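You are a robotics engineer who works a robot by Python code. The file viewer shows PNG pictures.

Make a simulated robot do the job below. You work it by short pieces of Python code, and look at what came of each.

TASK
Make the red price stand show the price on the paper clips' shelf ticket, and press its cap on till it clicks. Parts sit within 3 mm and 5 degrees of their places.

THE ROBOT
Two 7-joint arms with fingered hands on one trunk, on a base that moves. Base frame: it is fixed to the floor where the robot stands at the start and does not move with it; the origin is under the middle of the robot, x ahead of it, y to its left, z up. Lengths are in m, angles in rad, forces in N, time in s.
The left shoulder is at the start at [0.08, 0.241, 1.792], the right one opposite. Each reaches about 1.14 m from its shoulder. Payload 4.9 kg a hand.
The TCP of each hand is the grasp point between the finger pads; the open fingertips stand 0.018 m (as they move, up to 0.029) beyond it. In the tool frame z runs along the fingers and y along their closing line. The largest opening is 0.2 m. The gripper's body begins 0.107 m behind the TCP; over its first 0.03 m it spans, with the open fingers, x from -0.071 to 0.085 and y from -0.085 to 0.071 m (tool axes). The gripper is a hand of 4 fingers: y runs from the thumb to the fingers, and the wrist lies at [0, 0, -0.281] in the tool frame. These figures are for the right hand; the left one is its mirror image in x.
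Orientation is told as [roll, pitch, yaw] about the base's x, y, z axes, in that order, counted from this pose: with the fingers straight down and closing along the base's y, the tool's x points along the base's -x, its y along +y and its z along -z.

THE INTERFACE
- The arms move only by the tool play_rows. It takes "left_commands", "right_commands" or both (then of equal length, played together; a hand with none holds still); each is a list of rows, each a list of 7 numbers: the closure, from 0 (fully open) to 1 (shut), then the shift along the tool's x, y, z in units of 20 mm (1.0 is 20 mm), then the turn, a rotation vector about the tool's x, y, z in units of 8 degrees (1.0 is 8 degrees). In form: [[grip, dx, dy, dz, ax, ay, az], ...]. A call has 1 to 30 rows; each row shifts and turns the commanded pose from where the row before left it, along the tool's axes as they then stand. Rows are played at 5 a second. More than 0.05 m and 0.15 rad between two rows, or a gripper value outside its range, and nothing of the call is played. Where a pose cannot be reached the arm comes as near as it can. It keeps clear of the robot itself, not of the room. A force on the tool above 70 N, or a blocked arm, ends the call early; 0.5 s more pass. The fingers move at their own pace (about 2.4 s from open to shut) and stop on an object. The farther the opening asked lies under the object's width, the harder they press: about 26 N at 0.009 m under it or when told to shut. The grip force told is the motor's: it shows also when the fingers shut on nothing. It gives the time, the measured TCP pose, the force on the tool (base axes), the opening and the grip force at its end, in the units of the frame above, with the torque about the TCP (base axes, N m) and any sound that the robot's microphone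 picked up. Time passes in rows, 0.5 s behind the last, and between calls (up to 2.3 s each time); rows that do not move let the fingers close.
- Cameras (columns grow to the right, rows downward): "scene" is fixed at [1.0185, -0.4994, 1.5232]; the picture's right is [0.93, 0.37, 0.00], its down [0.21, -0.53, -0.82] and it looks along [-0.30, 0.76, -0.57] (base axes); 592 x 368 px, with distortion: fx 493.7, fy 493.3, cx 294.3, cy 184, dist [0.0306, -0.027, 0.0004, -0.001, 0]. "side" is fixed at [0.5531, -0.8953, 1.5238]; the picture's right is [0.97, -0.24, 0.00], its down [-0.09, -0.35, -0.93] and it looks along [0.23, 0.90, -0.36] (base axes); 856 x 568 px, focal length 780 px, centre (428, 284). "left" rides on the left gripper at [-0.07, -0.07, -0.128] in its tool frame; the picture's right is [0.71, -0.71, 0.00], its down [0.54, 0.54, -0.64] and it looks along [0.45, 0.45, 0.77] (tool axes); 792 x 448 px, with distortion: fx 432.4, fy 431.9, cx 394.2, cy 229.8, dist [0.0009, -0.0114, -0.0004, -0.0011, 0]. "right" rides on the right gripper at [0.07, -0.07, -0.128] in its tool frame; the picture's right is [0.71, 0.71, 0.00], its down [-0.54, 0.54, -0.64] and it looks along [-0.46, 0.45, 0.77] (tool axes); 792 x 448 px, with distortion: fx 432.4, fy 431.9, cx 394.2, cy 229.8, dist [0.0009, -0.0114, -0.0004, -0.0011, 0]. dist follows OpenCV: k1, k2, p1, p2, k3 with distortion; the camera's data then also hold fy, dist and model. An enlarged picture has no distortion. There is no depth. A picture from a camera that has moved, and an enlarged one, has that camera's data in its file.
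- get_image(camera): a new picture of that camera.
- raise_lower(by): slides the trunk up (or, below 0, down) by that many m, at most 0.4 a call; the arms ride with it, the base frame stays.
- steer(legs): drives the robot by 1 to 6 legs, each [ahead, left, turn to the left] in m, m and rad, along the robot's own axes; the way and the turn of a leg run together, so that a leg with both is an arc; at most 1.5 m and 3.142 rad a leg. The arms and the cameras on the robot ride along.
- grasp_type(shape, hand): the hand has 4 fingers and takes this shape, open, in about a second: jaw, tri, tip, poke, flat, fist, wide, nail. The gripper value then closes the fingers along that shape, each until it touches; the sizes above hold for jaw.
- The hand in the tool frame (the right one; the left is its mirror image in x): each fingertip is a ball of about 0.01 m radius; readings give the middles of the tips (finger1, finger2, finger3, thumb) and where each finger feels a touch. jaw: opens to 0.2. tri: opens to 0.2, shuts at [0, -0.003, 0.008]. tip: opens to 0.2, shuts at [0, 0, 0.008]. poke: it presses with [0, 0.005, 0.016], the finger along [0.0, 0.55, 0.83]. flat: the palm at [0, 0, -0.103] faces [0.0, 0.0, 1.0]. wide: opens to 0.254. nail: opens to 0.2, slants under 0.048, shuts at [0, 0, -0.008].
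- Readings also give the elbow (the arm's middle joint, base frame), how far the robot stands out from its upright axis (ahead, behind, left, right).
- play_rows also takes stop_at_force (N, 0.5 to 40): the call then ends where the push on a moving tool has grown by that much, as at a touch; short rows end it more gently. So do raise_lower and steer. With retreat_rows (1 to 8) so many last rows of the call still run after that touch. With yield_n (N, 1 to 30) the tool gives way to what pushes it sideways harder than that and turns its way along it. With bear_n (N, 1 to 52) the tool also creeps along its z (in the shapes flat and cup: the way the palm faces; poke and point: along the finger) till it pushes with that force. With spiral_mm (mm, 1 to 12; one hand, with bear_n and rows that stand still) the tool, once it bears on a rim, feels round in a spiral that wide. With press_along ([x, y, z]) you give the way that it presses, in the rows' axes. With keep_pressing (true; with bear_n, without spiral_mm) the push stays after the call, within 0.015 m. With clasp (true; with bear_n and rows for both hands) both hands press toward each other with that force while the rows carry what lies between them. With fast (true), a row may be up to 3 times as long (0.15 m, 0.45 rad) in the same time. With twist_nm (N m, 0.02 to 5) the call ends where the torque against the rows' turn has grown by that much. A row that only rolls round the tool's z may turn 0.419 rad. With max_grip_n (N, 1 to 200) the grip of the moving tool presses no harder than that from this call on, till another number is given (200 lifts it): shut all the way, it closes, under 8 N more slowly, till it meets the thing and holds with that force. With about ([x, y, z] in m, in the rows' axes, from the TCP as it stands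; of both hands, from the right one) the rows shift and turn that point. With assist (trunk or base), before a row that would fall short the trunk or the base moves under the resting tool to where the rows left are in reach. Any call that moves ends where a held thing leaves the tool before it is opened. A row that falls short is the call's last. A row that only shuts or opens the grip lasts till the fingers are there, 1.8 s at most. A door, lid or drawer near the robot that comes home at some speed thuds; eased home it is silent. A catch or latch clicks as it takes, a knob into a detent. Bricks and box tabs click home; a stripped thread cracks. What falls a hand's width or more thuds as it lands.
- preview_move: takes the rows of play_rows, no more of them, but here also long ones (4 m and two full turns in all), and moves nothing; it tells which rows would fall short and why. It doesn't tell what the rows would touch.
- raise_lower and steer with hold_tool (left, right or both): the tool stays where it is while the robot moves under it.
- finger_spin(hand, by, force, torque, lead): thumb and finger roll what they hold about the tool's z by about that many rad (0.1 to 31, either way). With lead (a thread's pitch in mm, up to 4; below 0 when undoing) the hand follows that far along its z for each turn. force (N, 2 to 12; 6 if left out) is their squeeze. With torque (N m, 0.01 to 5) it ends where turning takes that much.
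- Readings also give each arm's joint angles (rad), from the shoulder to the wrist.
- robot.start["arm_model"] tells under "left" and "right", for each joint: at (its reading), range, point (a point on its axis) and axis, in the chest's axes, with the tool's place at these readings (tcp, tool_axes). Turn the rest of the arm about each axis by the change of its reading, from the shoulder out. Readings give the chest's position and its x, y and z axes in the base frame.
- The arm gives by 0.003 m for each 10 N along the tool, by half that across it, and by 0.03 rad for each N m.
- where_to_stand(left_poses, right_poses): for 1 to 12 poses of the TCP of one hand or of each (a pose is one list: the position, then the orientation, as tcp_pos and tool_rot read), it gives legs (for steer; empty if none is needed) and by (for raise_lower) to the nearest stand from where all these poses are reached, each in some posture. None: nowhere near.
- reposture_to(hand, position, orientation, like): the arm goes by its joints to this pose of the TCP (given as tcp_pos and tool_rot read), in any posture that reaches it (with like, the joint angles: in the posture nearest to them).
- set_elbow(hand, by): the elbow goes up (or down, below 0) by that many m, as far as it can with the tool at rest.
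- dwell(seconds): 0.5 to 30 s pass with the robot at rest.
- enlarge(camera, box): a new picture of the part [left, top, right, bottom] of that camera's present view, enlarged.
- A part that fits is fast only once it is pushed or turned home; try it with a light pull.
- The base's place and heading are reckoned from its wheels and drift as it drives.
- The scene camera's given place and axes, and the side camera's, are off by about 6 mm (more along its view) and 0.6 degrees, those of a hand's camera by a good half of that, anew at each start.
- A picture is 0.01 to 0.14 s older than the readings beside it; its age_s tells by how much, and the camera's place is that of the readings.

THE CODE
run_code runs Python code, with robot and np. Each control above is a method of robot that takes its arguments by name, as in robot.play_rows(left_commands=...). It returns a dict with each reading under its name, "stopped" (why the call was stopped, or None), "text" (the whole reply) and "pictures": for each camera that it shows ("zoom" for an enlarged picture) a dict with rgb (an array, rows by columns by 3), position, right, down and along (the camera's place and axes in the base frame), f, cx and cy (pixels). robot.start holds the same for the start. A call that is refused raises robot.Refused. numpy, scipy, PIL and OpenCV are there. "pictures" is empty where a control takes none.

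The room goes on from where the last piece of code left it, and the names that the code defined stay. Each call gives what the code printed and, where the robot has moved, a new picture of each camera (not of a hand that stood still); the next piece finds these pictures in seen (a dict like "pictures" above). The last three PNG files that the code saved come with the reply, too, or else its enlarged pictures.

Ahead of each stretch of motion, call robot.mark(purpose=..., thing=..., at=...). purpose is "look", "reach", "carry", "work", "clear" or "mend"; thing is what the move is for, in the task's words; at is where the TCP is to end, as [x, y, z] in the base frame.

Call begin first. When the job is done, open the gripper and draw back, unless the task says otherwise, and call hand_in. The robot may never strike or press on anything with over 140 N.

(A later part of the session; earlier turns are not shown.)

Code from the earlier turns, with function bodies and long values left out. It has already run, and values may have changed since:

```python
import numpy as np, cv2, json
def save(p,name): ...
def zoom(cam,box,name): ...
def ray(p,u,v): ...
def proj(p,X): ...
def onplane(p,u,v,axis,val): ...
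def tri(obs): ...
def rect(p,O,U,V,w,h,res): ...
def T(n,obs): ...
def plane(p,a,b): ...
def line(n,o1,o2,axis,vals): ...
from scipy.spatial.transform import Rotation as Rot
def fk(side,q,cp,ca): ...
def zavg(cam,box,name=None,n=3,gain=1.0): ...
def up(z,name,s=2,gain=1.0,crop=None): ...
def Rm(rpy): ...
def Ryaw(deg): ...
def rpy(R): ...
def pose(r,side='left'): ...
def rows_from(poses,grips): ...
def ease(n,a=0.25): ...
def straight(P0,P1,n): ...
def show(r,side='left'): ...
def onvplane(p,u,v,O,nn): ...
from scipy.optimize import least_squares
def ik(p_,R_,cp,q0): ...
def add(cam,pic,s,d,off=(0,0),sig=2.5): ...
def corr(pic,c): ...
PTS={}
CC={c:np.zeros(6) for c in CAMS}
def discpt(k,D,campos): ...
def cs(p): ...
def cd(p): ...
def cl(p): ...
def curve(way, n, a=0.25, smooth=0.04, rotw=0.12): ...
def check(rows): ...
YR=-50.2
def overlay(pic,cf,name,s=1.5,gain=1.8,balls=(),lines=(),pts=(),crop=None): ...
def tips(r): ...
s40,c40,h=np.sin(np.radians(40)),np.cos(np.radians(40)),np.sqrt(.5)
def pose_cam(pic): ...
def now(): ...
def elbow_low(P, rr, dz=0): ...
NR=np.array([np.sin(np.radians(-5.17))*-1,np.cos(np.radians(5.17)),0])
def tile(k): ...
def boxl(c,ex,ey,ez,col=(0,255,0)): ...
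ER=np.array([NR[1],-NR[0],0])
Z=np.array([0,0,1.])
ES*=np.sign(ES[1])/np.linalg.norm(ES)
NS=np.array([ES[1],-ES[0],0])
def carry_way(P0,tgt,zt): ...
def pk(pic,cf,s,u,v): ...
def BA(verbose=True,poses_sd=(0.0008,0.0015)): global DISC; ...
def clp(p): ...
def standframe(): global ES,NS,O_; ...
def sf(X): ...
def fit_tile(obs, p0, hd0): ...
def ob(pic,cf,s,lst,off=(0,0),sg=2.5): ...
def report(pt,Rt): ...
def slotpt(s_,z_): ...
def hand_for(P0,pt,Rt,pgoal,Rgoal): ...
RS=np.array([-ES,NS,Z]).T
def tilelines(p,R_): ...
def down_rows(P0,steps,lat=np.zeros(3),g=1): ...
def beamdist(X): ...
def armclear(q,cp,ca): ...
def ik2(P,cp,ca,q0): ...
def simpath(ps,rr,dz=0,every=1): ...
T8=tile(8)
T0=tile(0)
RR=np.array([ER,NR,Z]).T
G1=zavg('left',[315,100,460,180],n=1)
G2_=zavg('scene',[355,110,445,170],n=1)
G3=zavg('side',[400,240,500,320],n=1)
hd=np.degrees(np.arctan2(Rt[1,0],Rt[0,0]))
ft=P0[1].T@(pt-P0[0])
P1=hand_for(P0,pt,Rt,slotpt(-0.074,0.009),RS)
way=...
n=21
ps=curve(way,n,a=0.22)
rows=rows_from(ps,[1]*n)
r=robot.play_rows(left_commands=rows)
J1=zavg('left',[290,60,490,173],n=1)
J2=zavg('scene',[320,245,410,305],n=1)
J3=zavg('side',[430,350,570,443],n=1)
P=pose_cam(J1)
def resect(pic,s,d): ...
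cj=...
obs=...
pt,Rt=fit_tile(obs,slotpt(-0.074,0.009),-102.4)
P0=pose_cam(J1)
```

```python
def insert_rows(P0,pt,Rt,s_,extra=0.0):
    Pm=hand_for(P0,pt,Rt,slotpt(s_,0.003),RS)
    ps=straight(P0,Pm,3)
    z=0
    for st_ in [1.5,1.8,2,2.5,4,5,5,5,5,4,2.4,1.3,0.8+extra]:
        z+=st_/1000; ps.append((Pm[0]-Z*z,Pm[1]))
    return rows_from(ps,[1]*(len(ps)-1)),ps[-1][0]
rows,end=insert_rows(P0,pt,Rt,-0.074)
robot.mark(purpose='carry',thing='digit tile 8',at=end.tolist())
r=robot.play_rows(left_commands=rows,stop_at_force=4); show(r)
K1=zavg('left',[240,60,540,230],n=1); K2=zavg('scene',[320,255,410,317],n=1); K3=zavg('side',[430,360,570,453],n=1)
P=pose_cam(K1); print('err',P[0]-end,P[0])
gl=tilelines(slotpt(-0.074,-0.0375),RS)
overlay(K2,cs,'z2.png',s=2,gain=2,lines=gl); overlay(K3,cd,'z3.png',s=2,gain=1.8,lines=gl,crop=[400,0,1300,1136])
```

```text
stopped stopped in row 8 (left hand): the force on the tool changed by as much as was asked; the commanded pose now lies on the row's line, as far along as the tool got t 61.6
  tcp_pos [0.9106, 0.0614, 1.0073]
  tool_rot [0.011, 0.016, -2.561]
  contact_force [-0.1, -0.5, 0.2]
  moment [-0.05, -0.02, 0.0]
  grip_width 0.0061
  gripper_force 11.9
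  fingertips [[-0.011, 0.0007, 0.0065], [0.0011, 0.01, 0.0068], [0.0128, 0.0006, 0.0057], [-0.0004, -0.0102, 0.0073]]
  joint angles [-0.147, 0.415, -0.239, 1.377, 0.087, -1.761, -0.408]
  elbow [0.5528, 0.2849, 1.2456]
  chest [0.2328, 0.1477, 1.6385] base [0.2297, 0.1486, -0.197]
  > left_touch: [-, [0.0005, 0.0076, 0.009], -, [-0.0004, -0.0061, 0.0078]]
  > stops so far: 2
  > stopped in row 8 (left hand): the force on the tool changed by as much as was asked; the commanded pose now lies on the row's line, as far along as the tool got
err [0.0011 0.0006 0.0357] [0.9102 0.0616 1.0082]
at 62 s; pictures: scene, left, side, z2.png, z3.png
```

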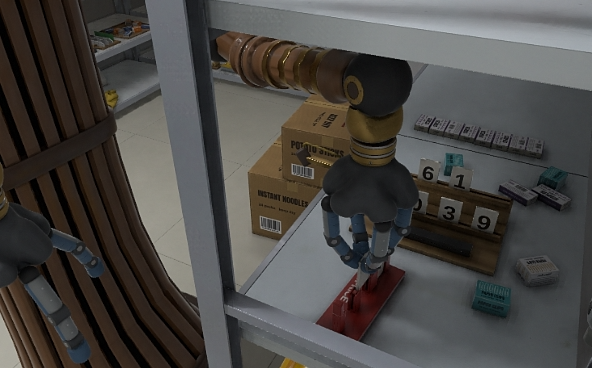

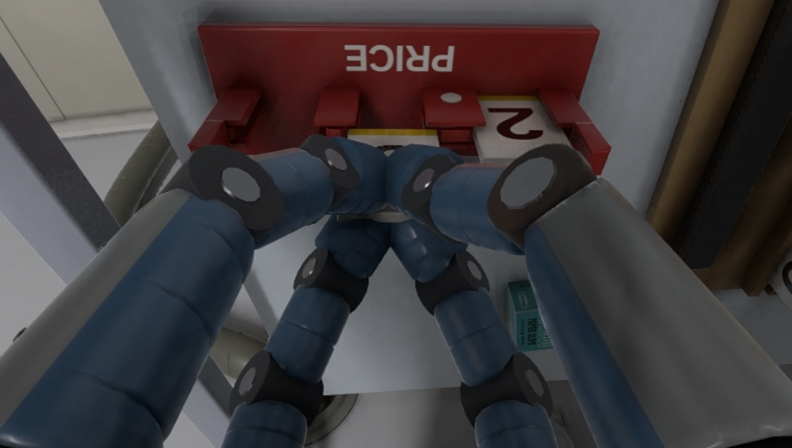

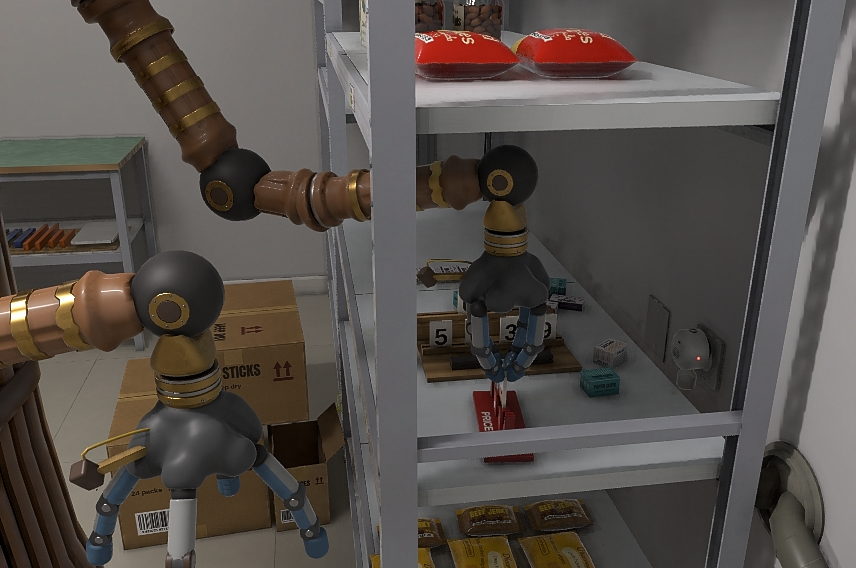

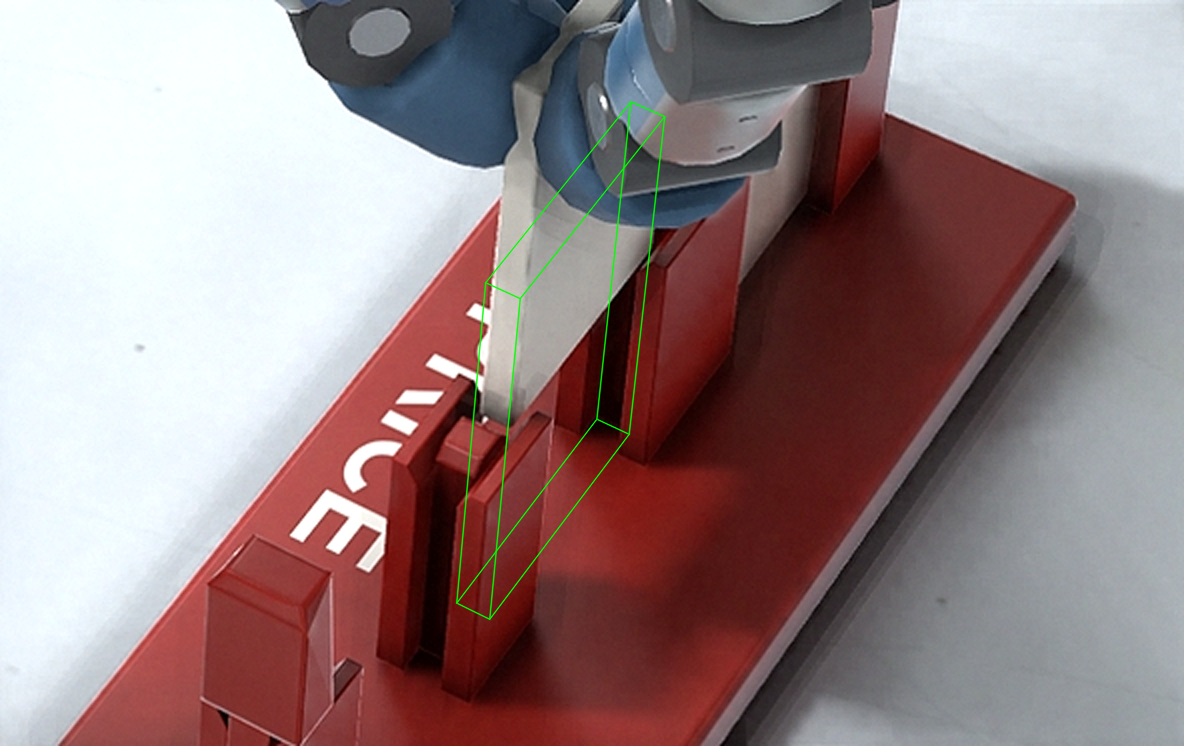

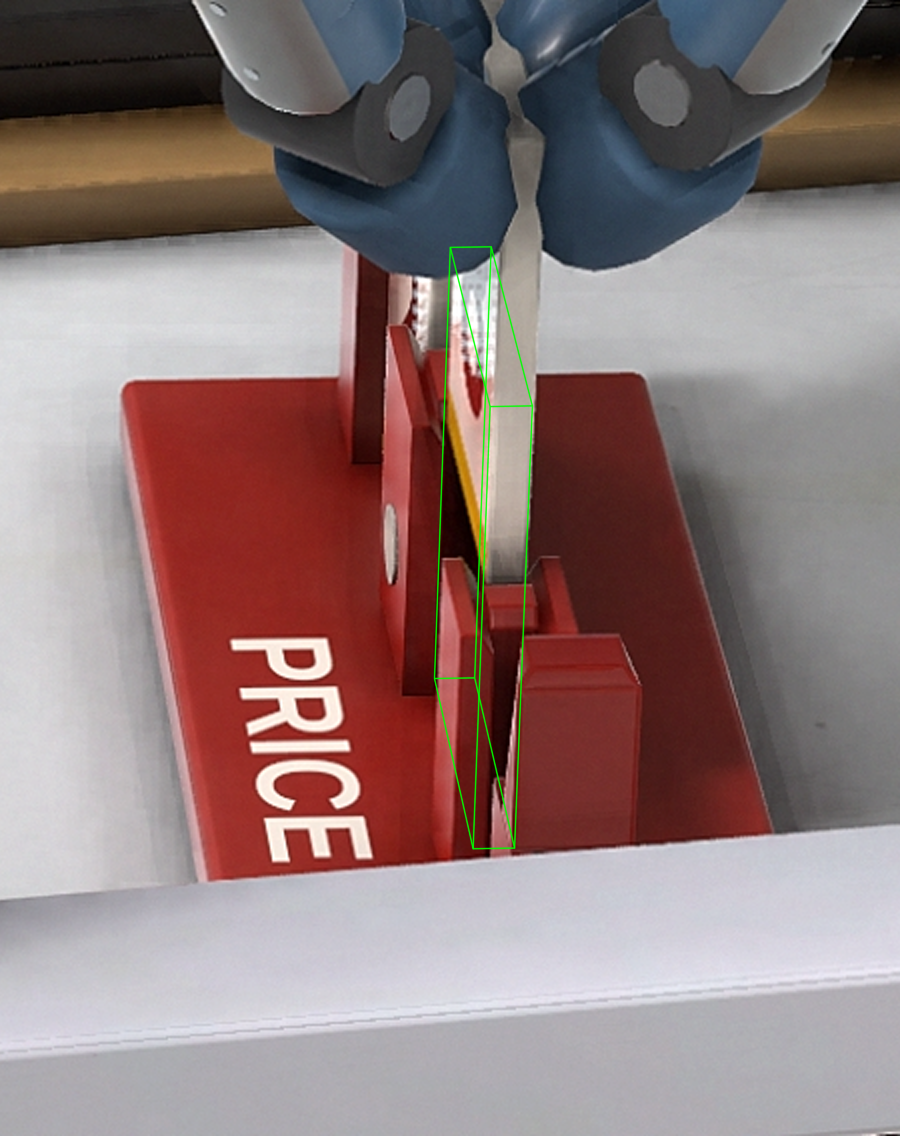

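```python
J1=zavg('left',[290,60,490,173],n=1); J2=K2; J3=K3
up(J1,'z1.png',1.75,2.0)
J6=zavg('left',[325,105,460,150],n=1); up(J6,'z2.png',2,2.2,crop=[0,60,792,330])
print({k:np.round(proj(cl(J1),PTS[k])[0]*1.75).tolist() for k in ['p2FFt','p2FNt','p2FNb','p3FFt','p3FNt','p3BFt','Pt','Et']})
```

```text
{'p2FFt': [1354.0, 424.0], 'p2FNt': [950.0, 419.0], 'p2FNb': [917.0, 179.0], 'p3FFt': [448.0, 416.0], 'p3FNt': [166.0, 415.0], 'p3BFt': [457.0, 606.0], 'Pt': [1120.0, 74.0], 'Et': [529.0, 68.0]}
at 62 s; pictures: z1.png, z2.png
```

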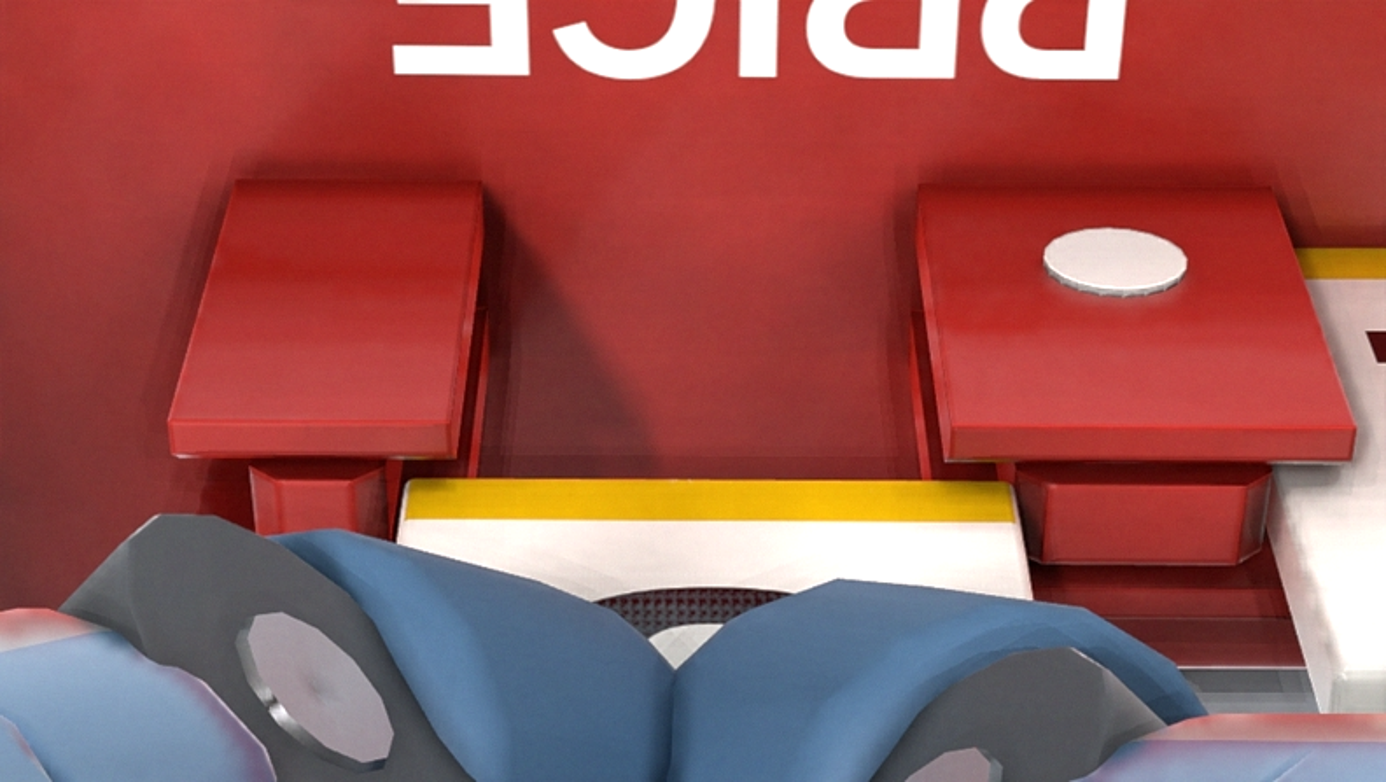

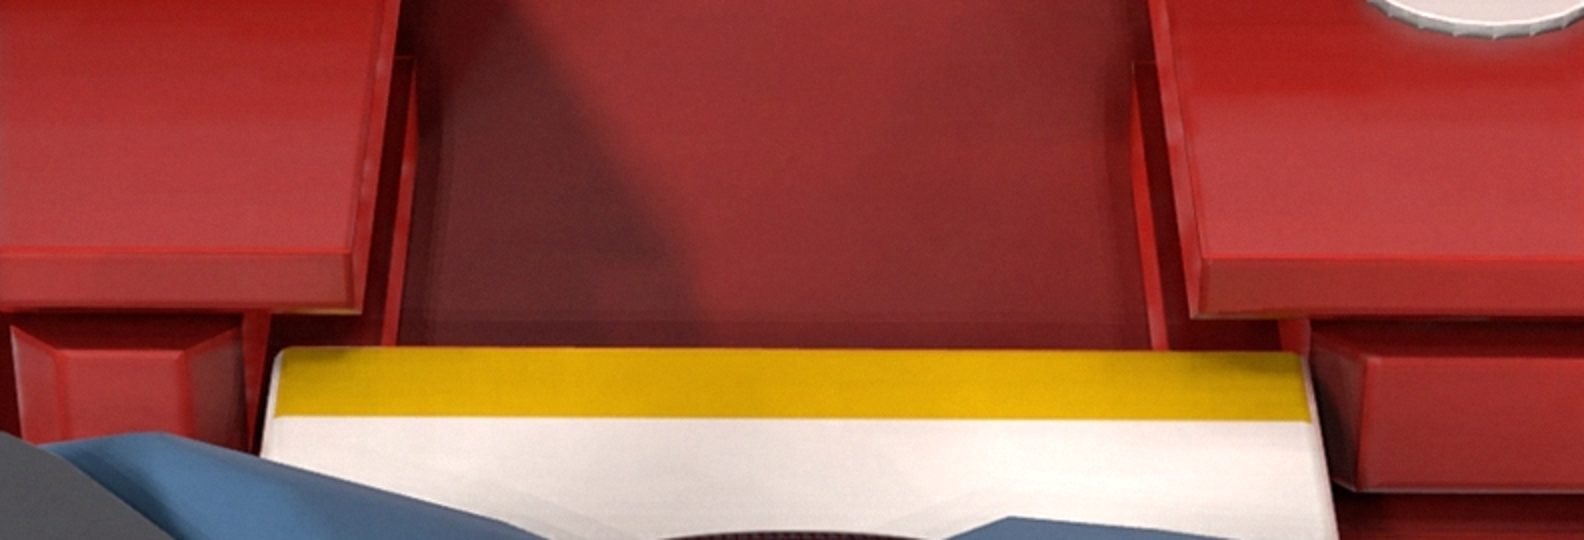

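```python
cj=resect(J1,1.75,{'p2FFt':(1355,429),'p2FNt':(951,425),'p2FNb':(919,184),'p3FFt':(451,423),'p3FNt':(168,421),'Pt':(1118,80),'Et':(530,75)})
obs=ob(J1,cj,1.75,[(409,479,(19.5,-2.5,.5)),(1011,482,(-19.5,-2.5,.5)),(1015,522,(-19.5,-2.5,6)),(405,519,(19.5,-2.5,6))])+\
    ob(J2,cs,2,[(482,415,(19.8,-2.4,.2)),(514,80,(19.8,-2.4,59.8)),(544,92,(19.8,2.4,59.8))])+\
    ob(J3,cd,2,[(487,583,(19.8,-2.4,.1)),(524,583,(19.8,2.4,.1)),(543,139,(20,2.4,59.7)),(509,139,(20,-2.4,59.7))],off=(200,0))
pt,Rt=fit_tile(obs,slotpt(-0.074,0.0),-102.4); report(pt,Rt)
P0=pose_cam(J1)
```

```text
resect [-0.0001 -0.0002 -0.0003  0.0003 -0.      0.0004] [-0.2  0.2  0.1 -0.1 -0.6  0.3 -0.4 -0.2  0.2  0.   0.9 -0.   0.  -0.3]
res [ 1.4 -0.4 -1.2 -0.5 -0.3  0.3  0.4  0.4 -0.8 -0.7 -1.3 -0.1  0.4  1.1
 -0.2  0.5  1.1  0.2  1.5 -0.9 -1.3 -0.7]
foot [-73.3   7.3  -1.9] top [-73.7   7.4  58.1] rot about (-ES,NS,Z) deg [-0.163   0.2889  0.2774]
at 62 s; pictures: none, as the robot has not moved
```

```python
rows,end=down_rows(P0,[0.3,1.2,1.8,2.5,4,5,5,5,4.5,3,1.5,1,0.7],lat=-0.0007*ES-0.0004*NS)
robot.mark(purpose='carry',thing='digit tile 8',at=end.tolist())
r=robot.play_rows(left_commands=rows,stop_at_force=5); show(r)
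K1=zavg('left',[240,60,540,230],n=1); K2=zavg('scene',[320,255,410,317],n=1); K3=zavg('side',[430,360,570,453],n=1)
P=pose_cam(K1); print('err',P[0]-end,P[0])
overlay(K2,cs,'z2.png',s=2,gain=2,lines=gl); overlay(K3,cd,'z3.png',s=2,gain=1.8,lines=gl,crop=[400,0,1300,1136])
```

```text
stopped None t 64.3
  tcp_pos [0.9096, 0.0613, 0.9721]
  tool_rot [0.009, 0.016, -2.561]
  contact_force [0.1, -0.9, -0.4]
  moment [-0.03, 0.0, 0.01]
  grip_width 0.0064
  gripper_force 11.7
  fingertips [[-0.011, 0.0007, 0.0065], [0.0011, 0.01, 0.0068], [0.0128, 0.0006, 0.0057], [-0.0004, -0.0102, 0.0073]]
  joint angles [-0.15, 0.408, -0.241, 1.302, 0.086, -1.681, -0.41]
  elbow [0.5518, 0.2873, 1.2424]
  chest [0.2327, 0.1477, 1.6385] base [0.2297, 0.1486, -0.197]
  > left_touch: [-, [0.001, 0.0069, 0.0086], -, [0.0003, -0.0062, 0.0069]]
  > stops so far: 2
err [ 0.0003  0.0005 -0.0003] [0.9099 0.0615 0.9725]
at 64 s; pictures: scene, left, side, z2.png, z3.png
```

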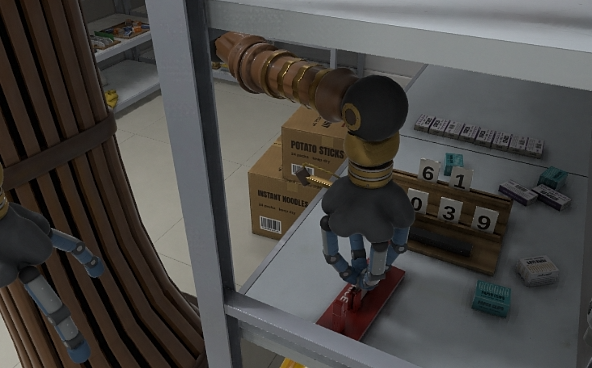

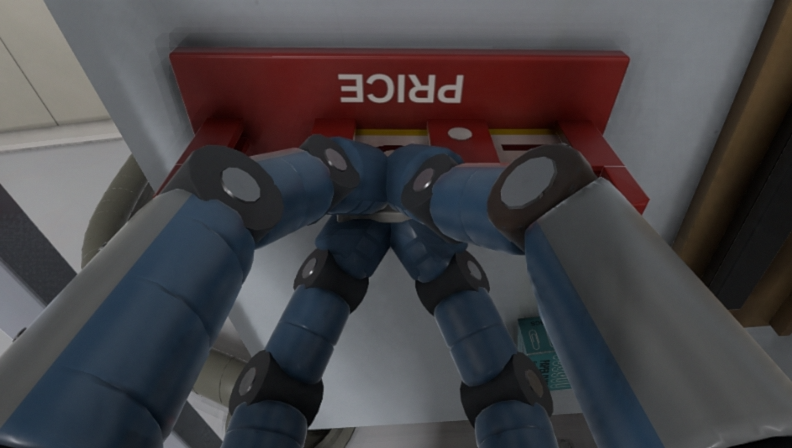

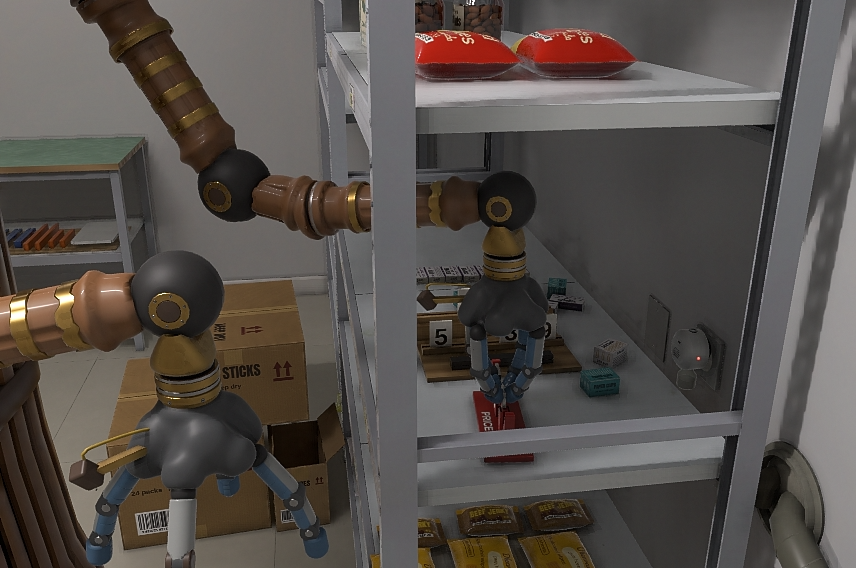

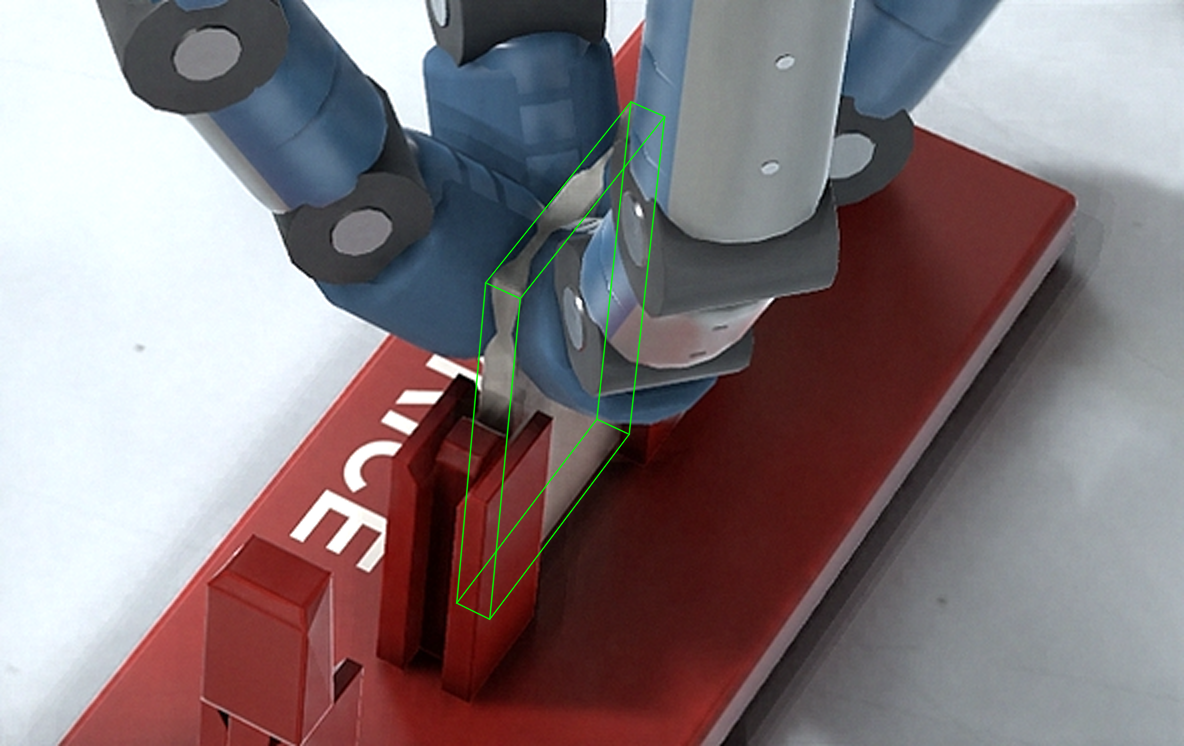

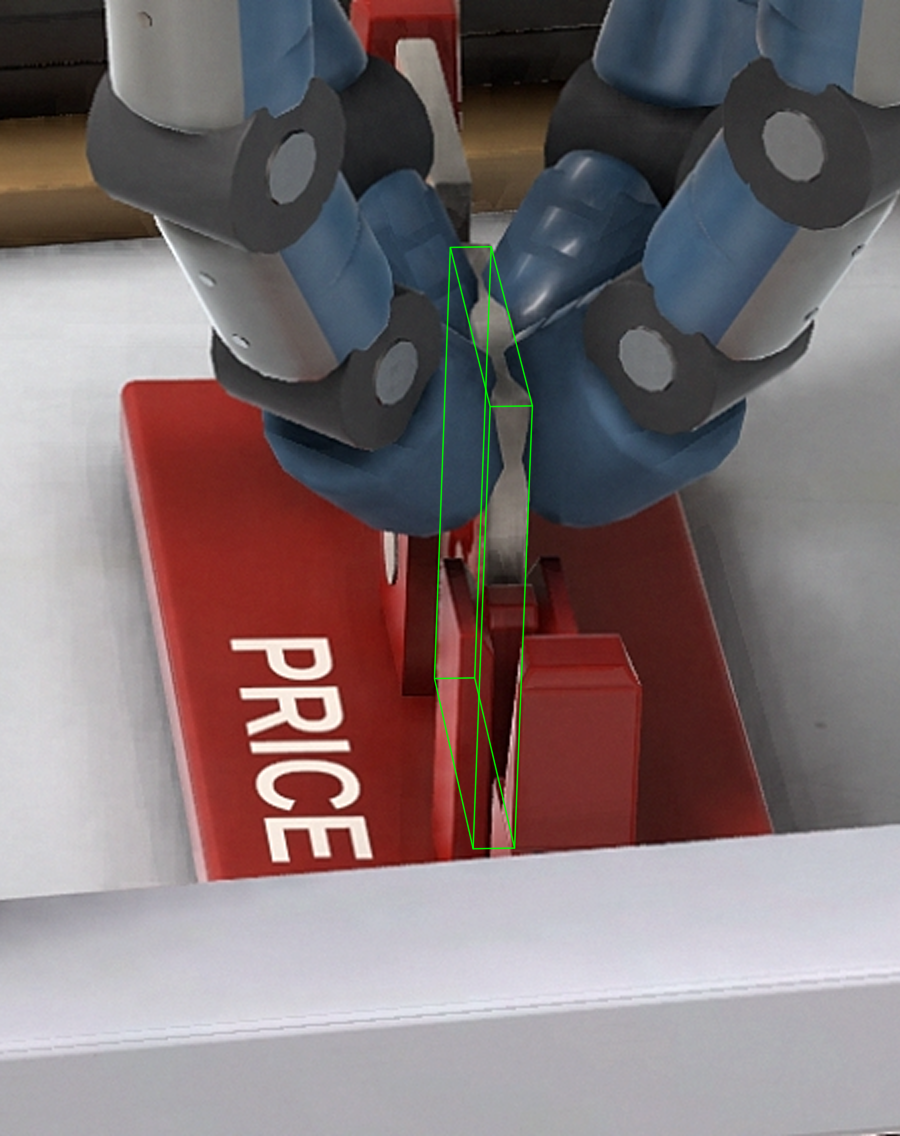

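```python
robot.mark(purpose='clear',thing='digit tile 8',at=[0.91,0.0615,0.9725])
r=robot.play_rows(left_commands=[[0.915,0,0,0,0,0,0]]); show(r)
P0=now()
G0=np.r_[(T0-0.001*ER)[:2],0.9742]
way=[P0,(P0[0]+[0,0,0.02],P0[1]),(P0[0]+[0.002,0.012,0.038],Ryaw(-141)),(np.array([0.93,0.19,1.013]),Ryaw(-93)),(np.array([0.946,0.285,1.008]),Ryaw(-54)),(np.r_[G0[:2]+[0,-0.003],1.0],Ryaw(YR)),(np.r_[G0[:2],0.988],Ryaw(YR)),(G0,Ryaw(YR))]
n=24; ps=curve(way,n,a=0.22); rows=rows_from(ps,[0.915]*5+[0.76]*(n-5)); print(check(rows)); simpath(ps,r,every=2)
if not r['stopped'] and check(rows)[1]<0.15:
    robot.mark(purpose='reach',thing='digit tile 0',at=G0.tolist())
    r=robot.play_rows(left_commands=rows); show(r)
    E1=zavg('left',[290,110,490,260],n=1); E2=zavg('scene',[370,160,465,235],n=1)
    P=pose_cam(E1); print('err',P[0]-G0,np.degrees(rpy(P[1])))
    tl=tilelines(T0-0.06*Z,RR)
    overlay(E1,cl,'z1.png',gain=2.2,lines=tl,pts=[P[0]]); overlay(E2,cs,'z2.png',s=2,gain=2.2,lines=tl)
```

```text
stopped None t 65.6
  tcp_pos [0.9086, 0.0614, 0.9715]
  tool_rot [0.009, 0.018, -2.561]
  contact_force [-0.4, 0.5, -0.8]
  moment [0.04, -0.01, 0.06]
  grip_width 0.0178
  gripper_force 0.0
  fingertips [[-0.0179, -0.0001, 0.0083], [0.0008, 0.0186, 0.0084], [0.0177, 0.0, 0.0078], [-0.0006, -0.0177, 0.0075]]
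  joint angles [-0.15, 0.408, -0.243, 1.3, 0.084, -1.679, -0.408]
  elbow [0.5548, 0.2865, 1.2436]
  chest [0.2327, 0.1478, 1.6385] base [0.2297, 0.1486, -0.197]
  > left_mean force: [0.1, 0.05, 0.39]
  > right_mean force: [-0.03, 0.0, -0.02]
  > stops so far: 2
(np.float64(0.018199974465816157), np.float64(0.12616033411377972))
[0.9096 0.0595 0.9725] q6 -1.67 q3 -0.24 q7 -0.41 forearm/elbow to beam (np.float64(0.112), np.float64(0.202))
[0.9096 0.0595 0.9809] q6 -1.69 q3 -0.24 q7 -0.41 forearm/elbow to beam (np.float64(0.107), np.float64(0.202))
[0.9101 0.063  1.0027] q6 -1.74 q3 -0.23 q7 -0.39 forearm/elbow to beam (np.float64(0.094), np.float64(0.199))
[0.9139 0.0863 1.0114] q6 -1.78 q3 -0.19 q7 -0.25 forearm/elbow to beam (np.float64(0.09), np.float64(0.203))
[0.9185 0.1162 1.0123] q6 -1.8 q3 -0.14 q7 -0.1 forearm/elbow to beam (np.float64(0.091), np.float64(0.211))
[0.9236 0.1494 1.0128] q6 -1.81 q3 -0.09 q7 0.06 forearm/elbow to beam (np.float64(0.092), np.float64(0.219))
[0.9288 0.1824 1.013 ] q6 -1.81 q3 -0.04 q7 0.22 forearm/elbow to beam (np.float64(0.093), np.float64(0.224))
[0.934  0.2128 1.0127] q6 -1.82 q3 0.01 q7 0.39 forearm/elbow to beam (np.float64(0.093), np.float64(0.228))
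[0.9394 0.2424 1.0114] q6 -1.82 q3 0.06 q7 0.57 forearm/elbow to beam (np.float64(0.095), np.float64(0.229))
[0.9445 0.2737 1.0091] q6 -1.81 q3 0.11 q7 0.71 forearm/elbow to beam (np.float64(0.097), np.float64(0.229))
[0.9486 0.3089 1.0021] q6 -1.8 q3 0.14 q7 0.75 forearm/elbow to beam (np.float64(0.101), np.float64(0.229))
[0.9487 0.3145 0.982 ] q6 -1.75 q3 0.15 q7 0.75 forearm/elbow to beam (np.float64(0.113), np.float64(0.232))
[0.9487 0.3145 0.9742] q6 -1.73 q3 0.15 q7 0.75 forearm/elbow to beam (np.float64(0.118), np.float64(0.232))
stopped None t 71.2
  tcp_pos [0.948, 0.317, 0.9724]
  tool_rot [-0.002, 0.002, -0.879]
  contact_force [-0.6, -0.6, 0.9]
  moment [-0.02, -0.04, -0.02]
  grip_width 0.0485
  gripper_force 0.1
  fingertips [[-0.0338, 0.0002, 0.0078], [-0.0003, 0.0348, 0.0081], [0.0323, 0.0, 0.0084], [-0.0003, -0.0331, 0.0077]]
  joint angles [-0.003, 0.323, 0.15, 1.424, -0.047, -1.742, 0.742]
  elbow [0.5325, 0.3392, 1.2251]
  chest [0.2323, 0.1478, 1.6373] base [0.2297, 0.1486, -0.197]
  > stops so far: 2
err [-0.0024  0.0025 -0.0008] [ -0.0639   0.1044 -50.3943]
at 71 s; pictures: scene, left, side, z1.png, z2.png
```

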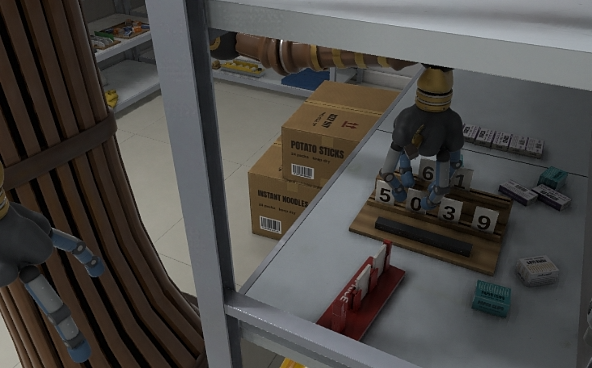

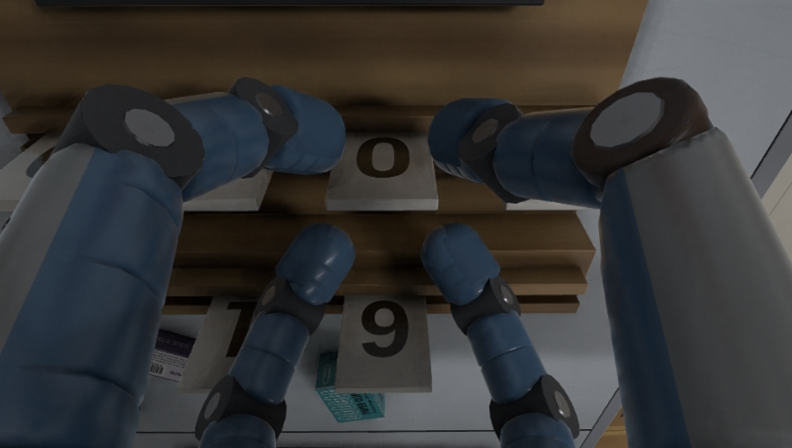

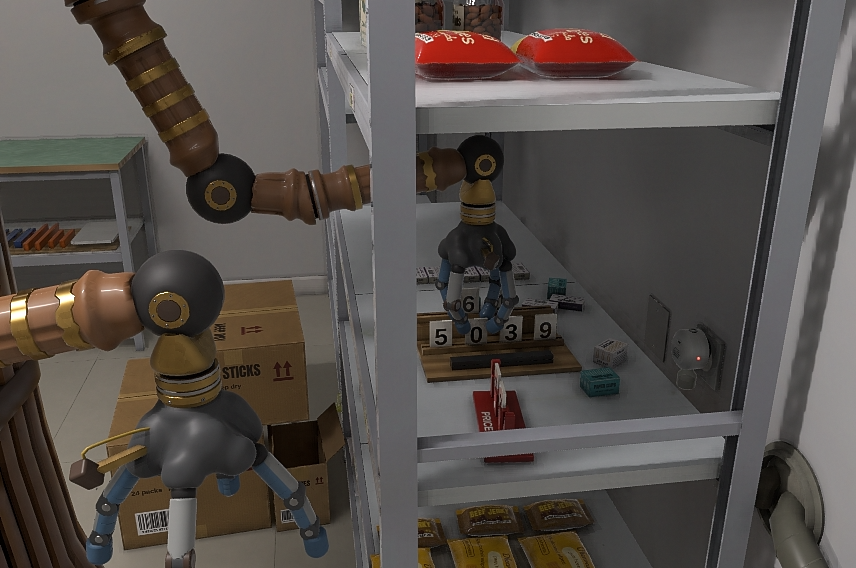

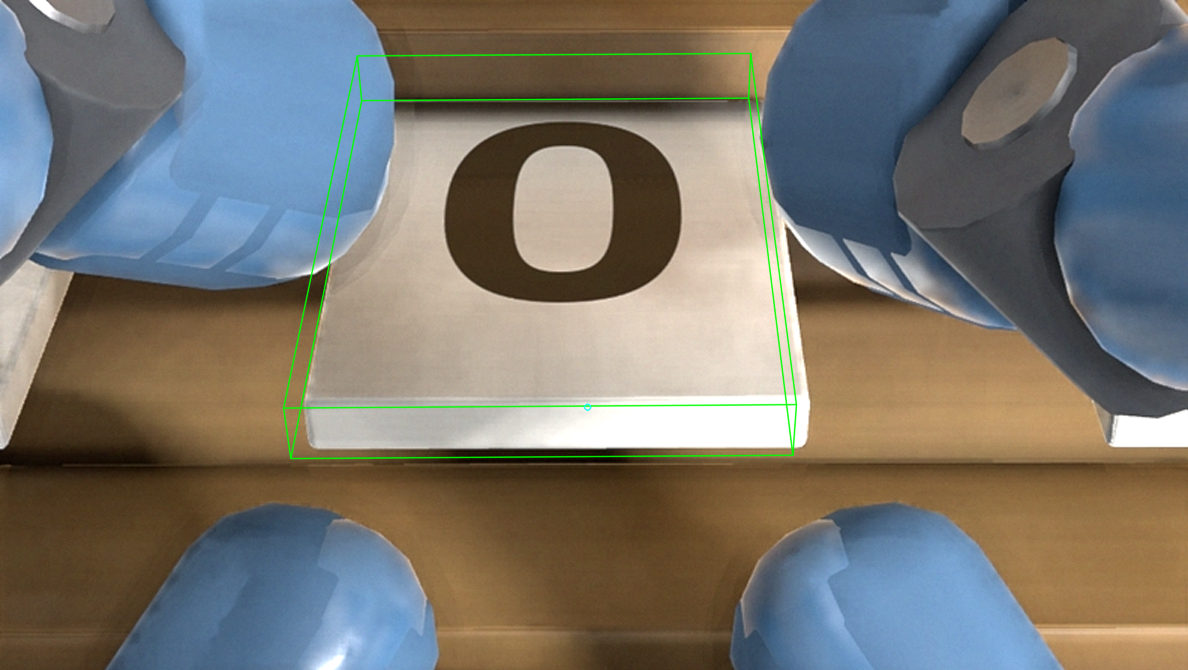

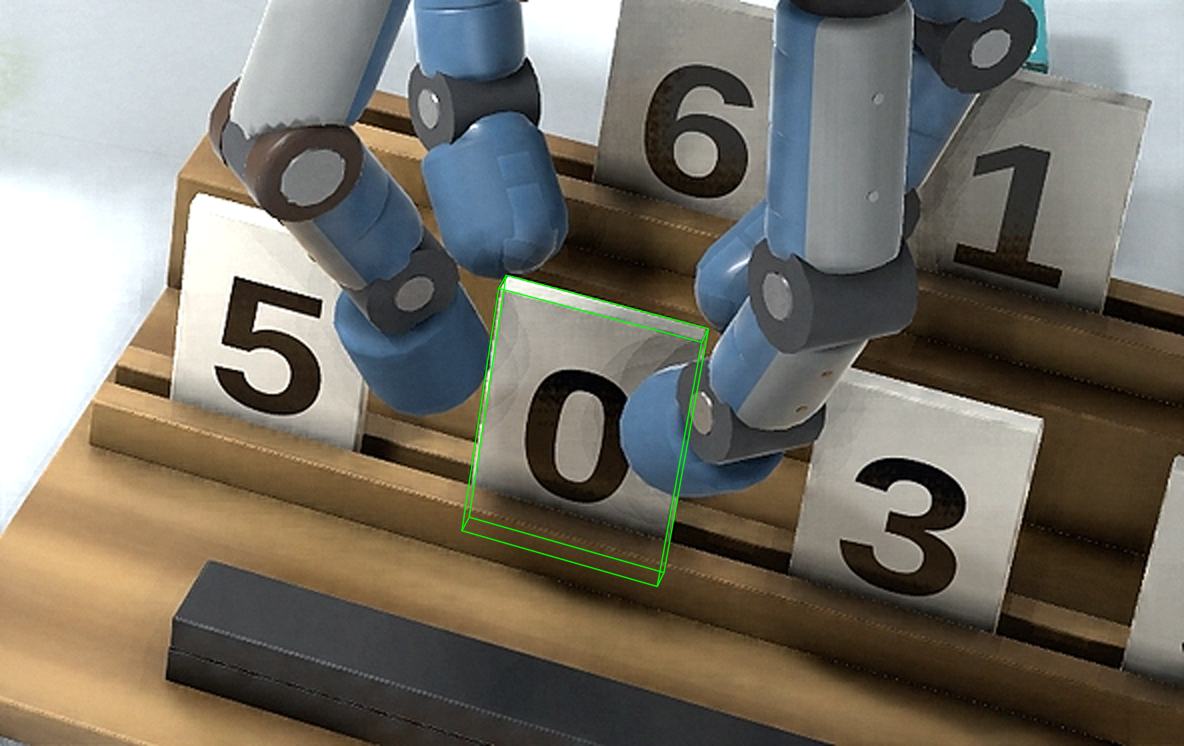

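```python
P0=pose_cam(E1); d=-0.002*NR+0.001*ER+0.001*Z
rows=rows_from([P0,(P0[0]+d,P0[1])],[0.8])+[[1,0,0,0,0,0,0],[1,0,0,0,0,0,0]]
robot.mark(purpose='reach',thing='digit tile 0',at=(P0[0]+d).tolist())
r=robot.play_rows(left_commands=rows,max_grip_n=12); show(r)
E2=zavg('scene',[370,160,465,235],n=1); E3=zavg('side',[430,290,530,370],n=1)
overlay(E2,cs,'z2.png',s=2,gain=2.2,lines=tl); overlay(E3,cd,'z3.png',s=1.5,gain=2.2,lines=tl)
```

```text
stopped None t 73.7
  tcp_pos [0.9493, 0.314, 0.9737]
  tool_rot [0.0, 0.002, -0.88]
  contact_force [0.4, 0.2, 0.1]
  moment [0.02, -0.03, 0.01]
  grip_width 0.0075
  gripper_force 11.8
  fingertips [[-0.0117, -0.0002, 0.0084], [0.002, 0.0118, 0.0076], [0.0139, 0.0007, 0.0072], [-0.0004, -0.0122, 0.008]]
  joint angles [-0.005, 0.325, 0.148, 1.421, -0.047, -1.74, 0.747]
  elbow [0.533, 0.3411, 1.2282]
  chest [0.2323, 0.1478, 1.6373] base [0.2297, 0.1486, -0.197]
  > left_mean force: [0.21, 0.04, 0.21]
  > left_touch: [[-0.0072, 0.0009, 0.0074], [-0.0007, 0.0072, 0.0081], [0.0088, -0.0003, 0.0072], [0.0022, -0.0067, 0.0081]]
  > right_mean force: [-0.05, 0.04, -0.03]
  > stops so far: 2
at 74 s; pictures: scene, left, side, z2.png, z3.png
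```

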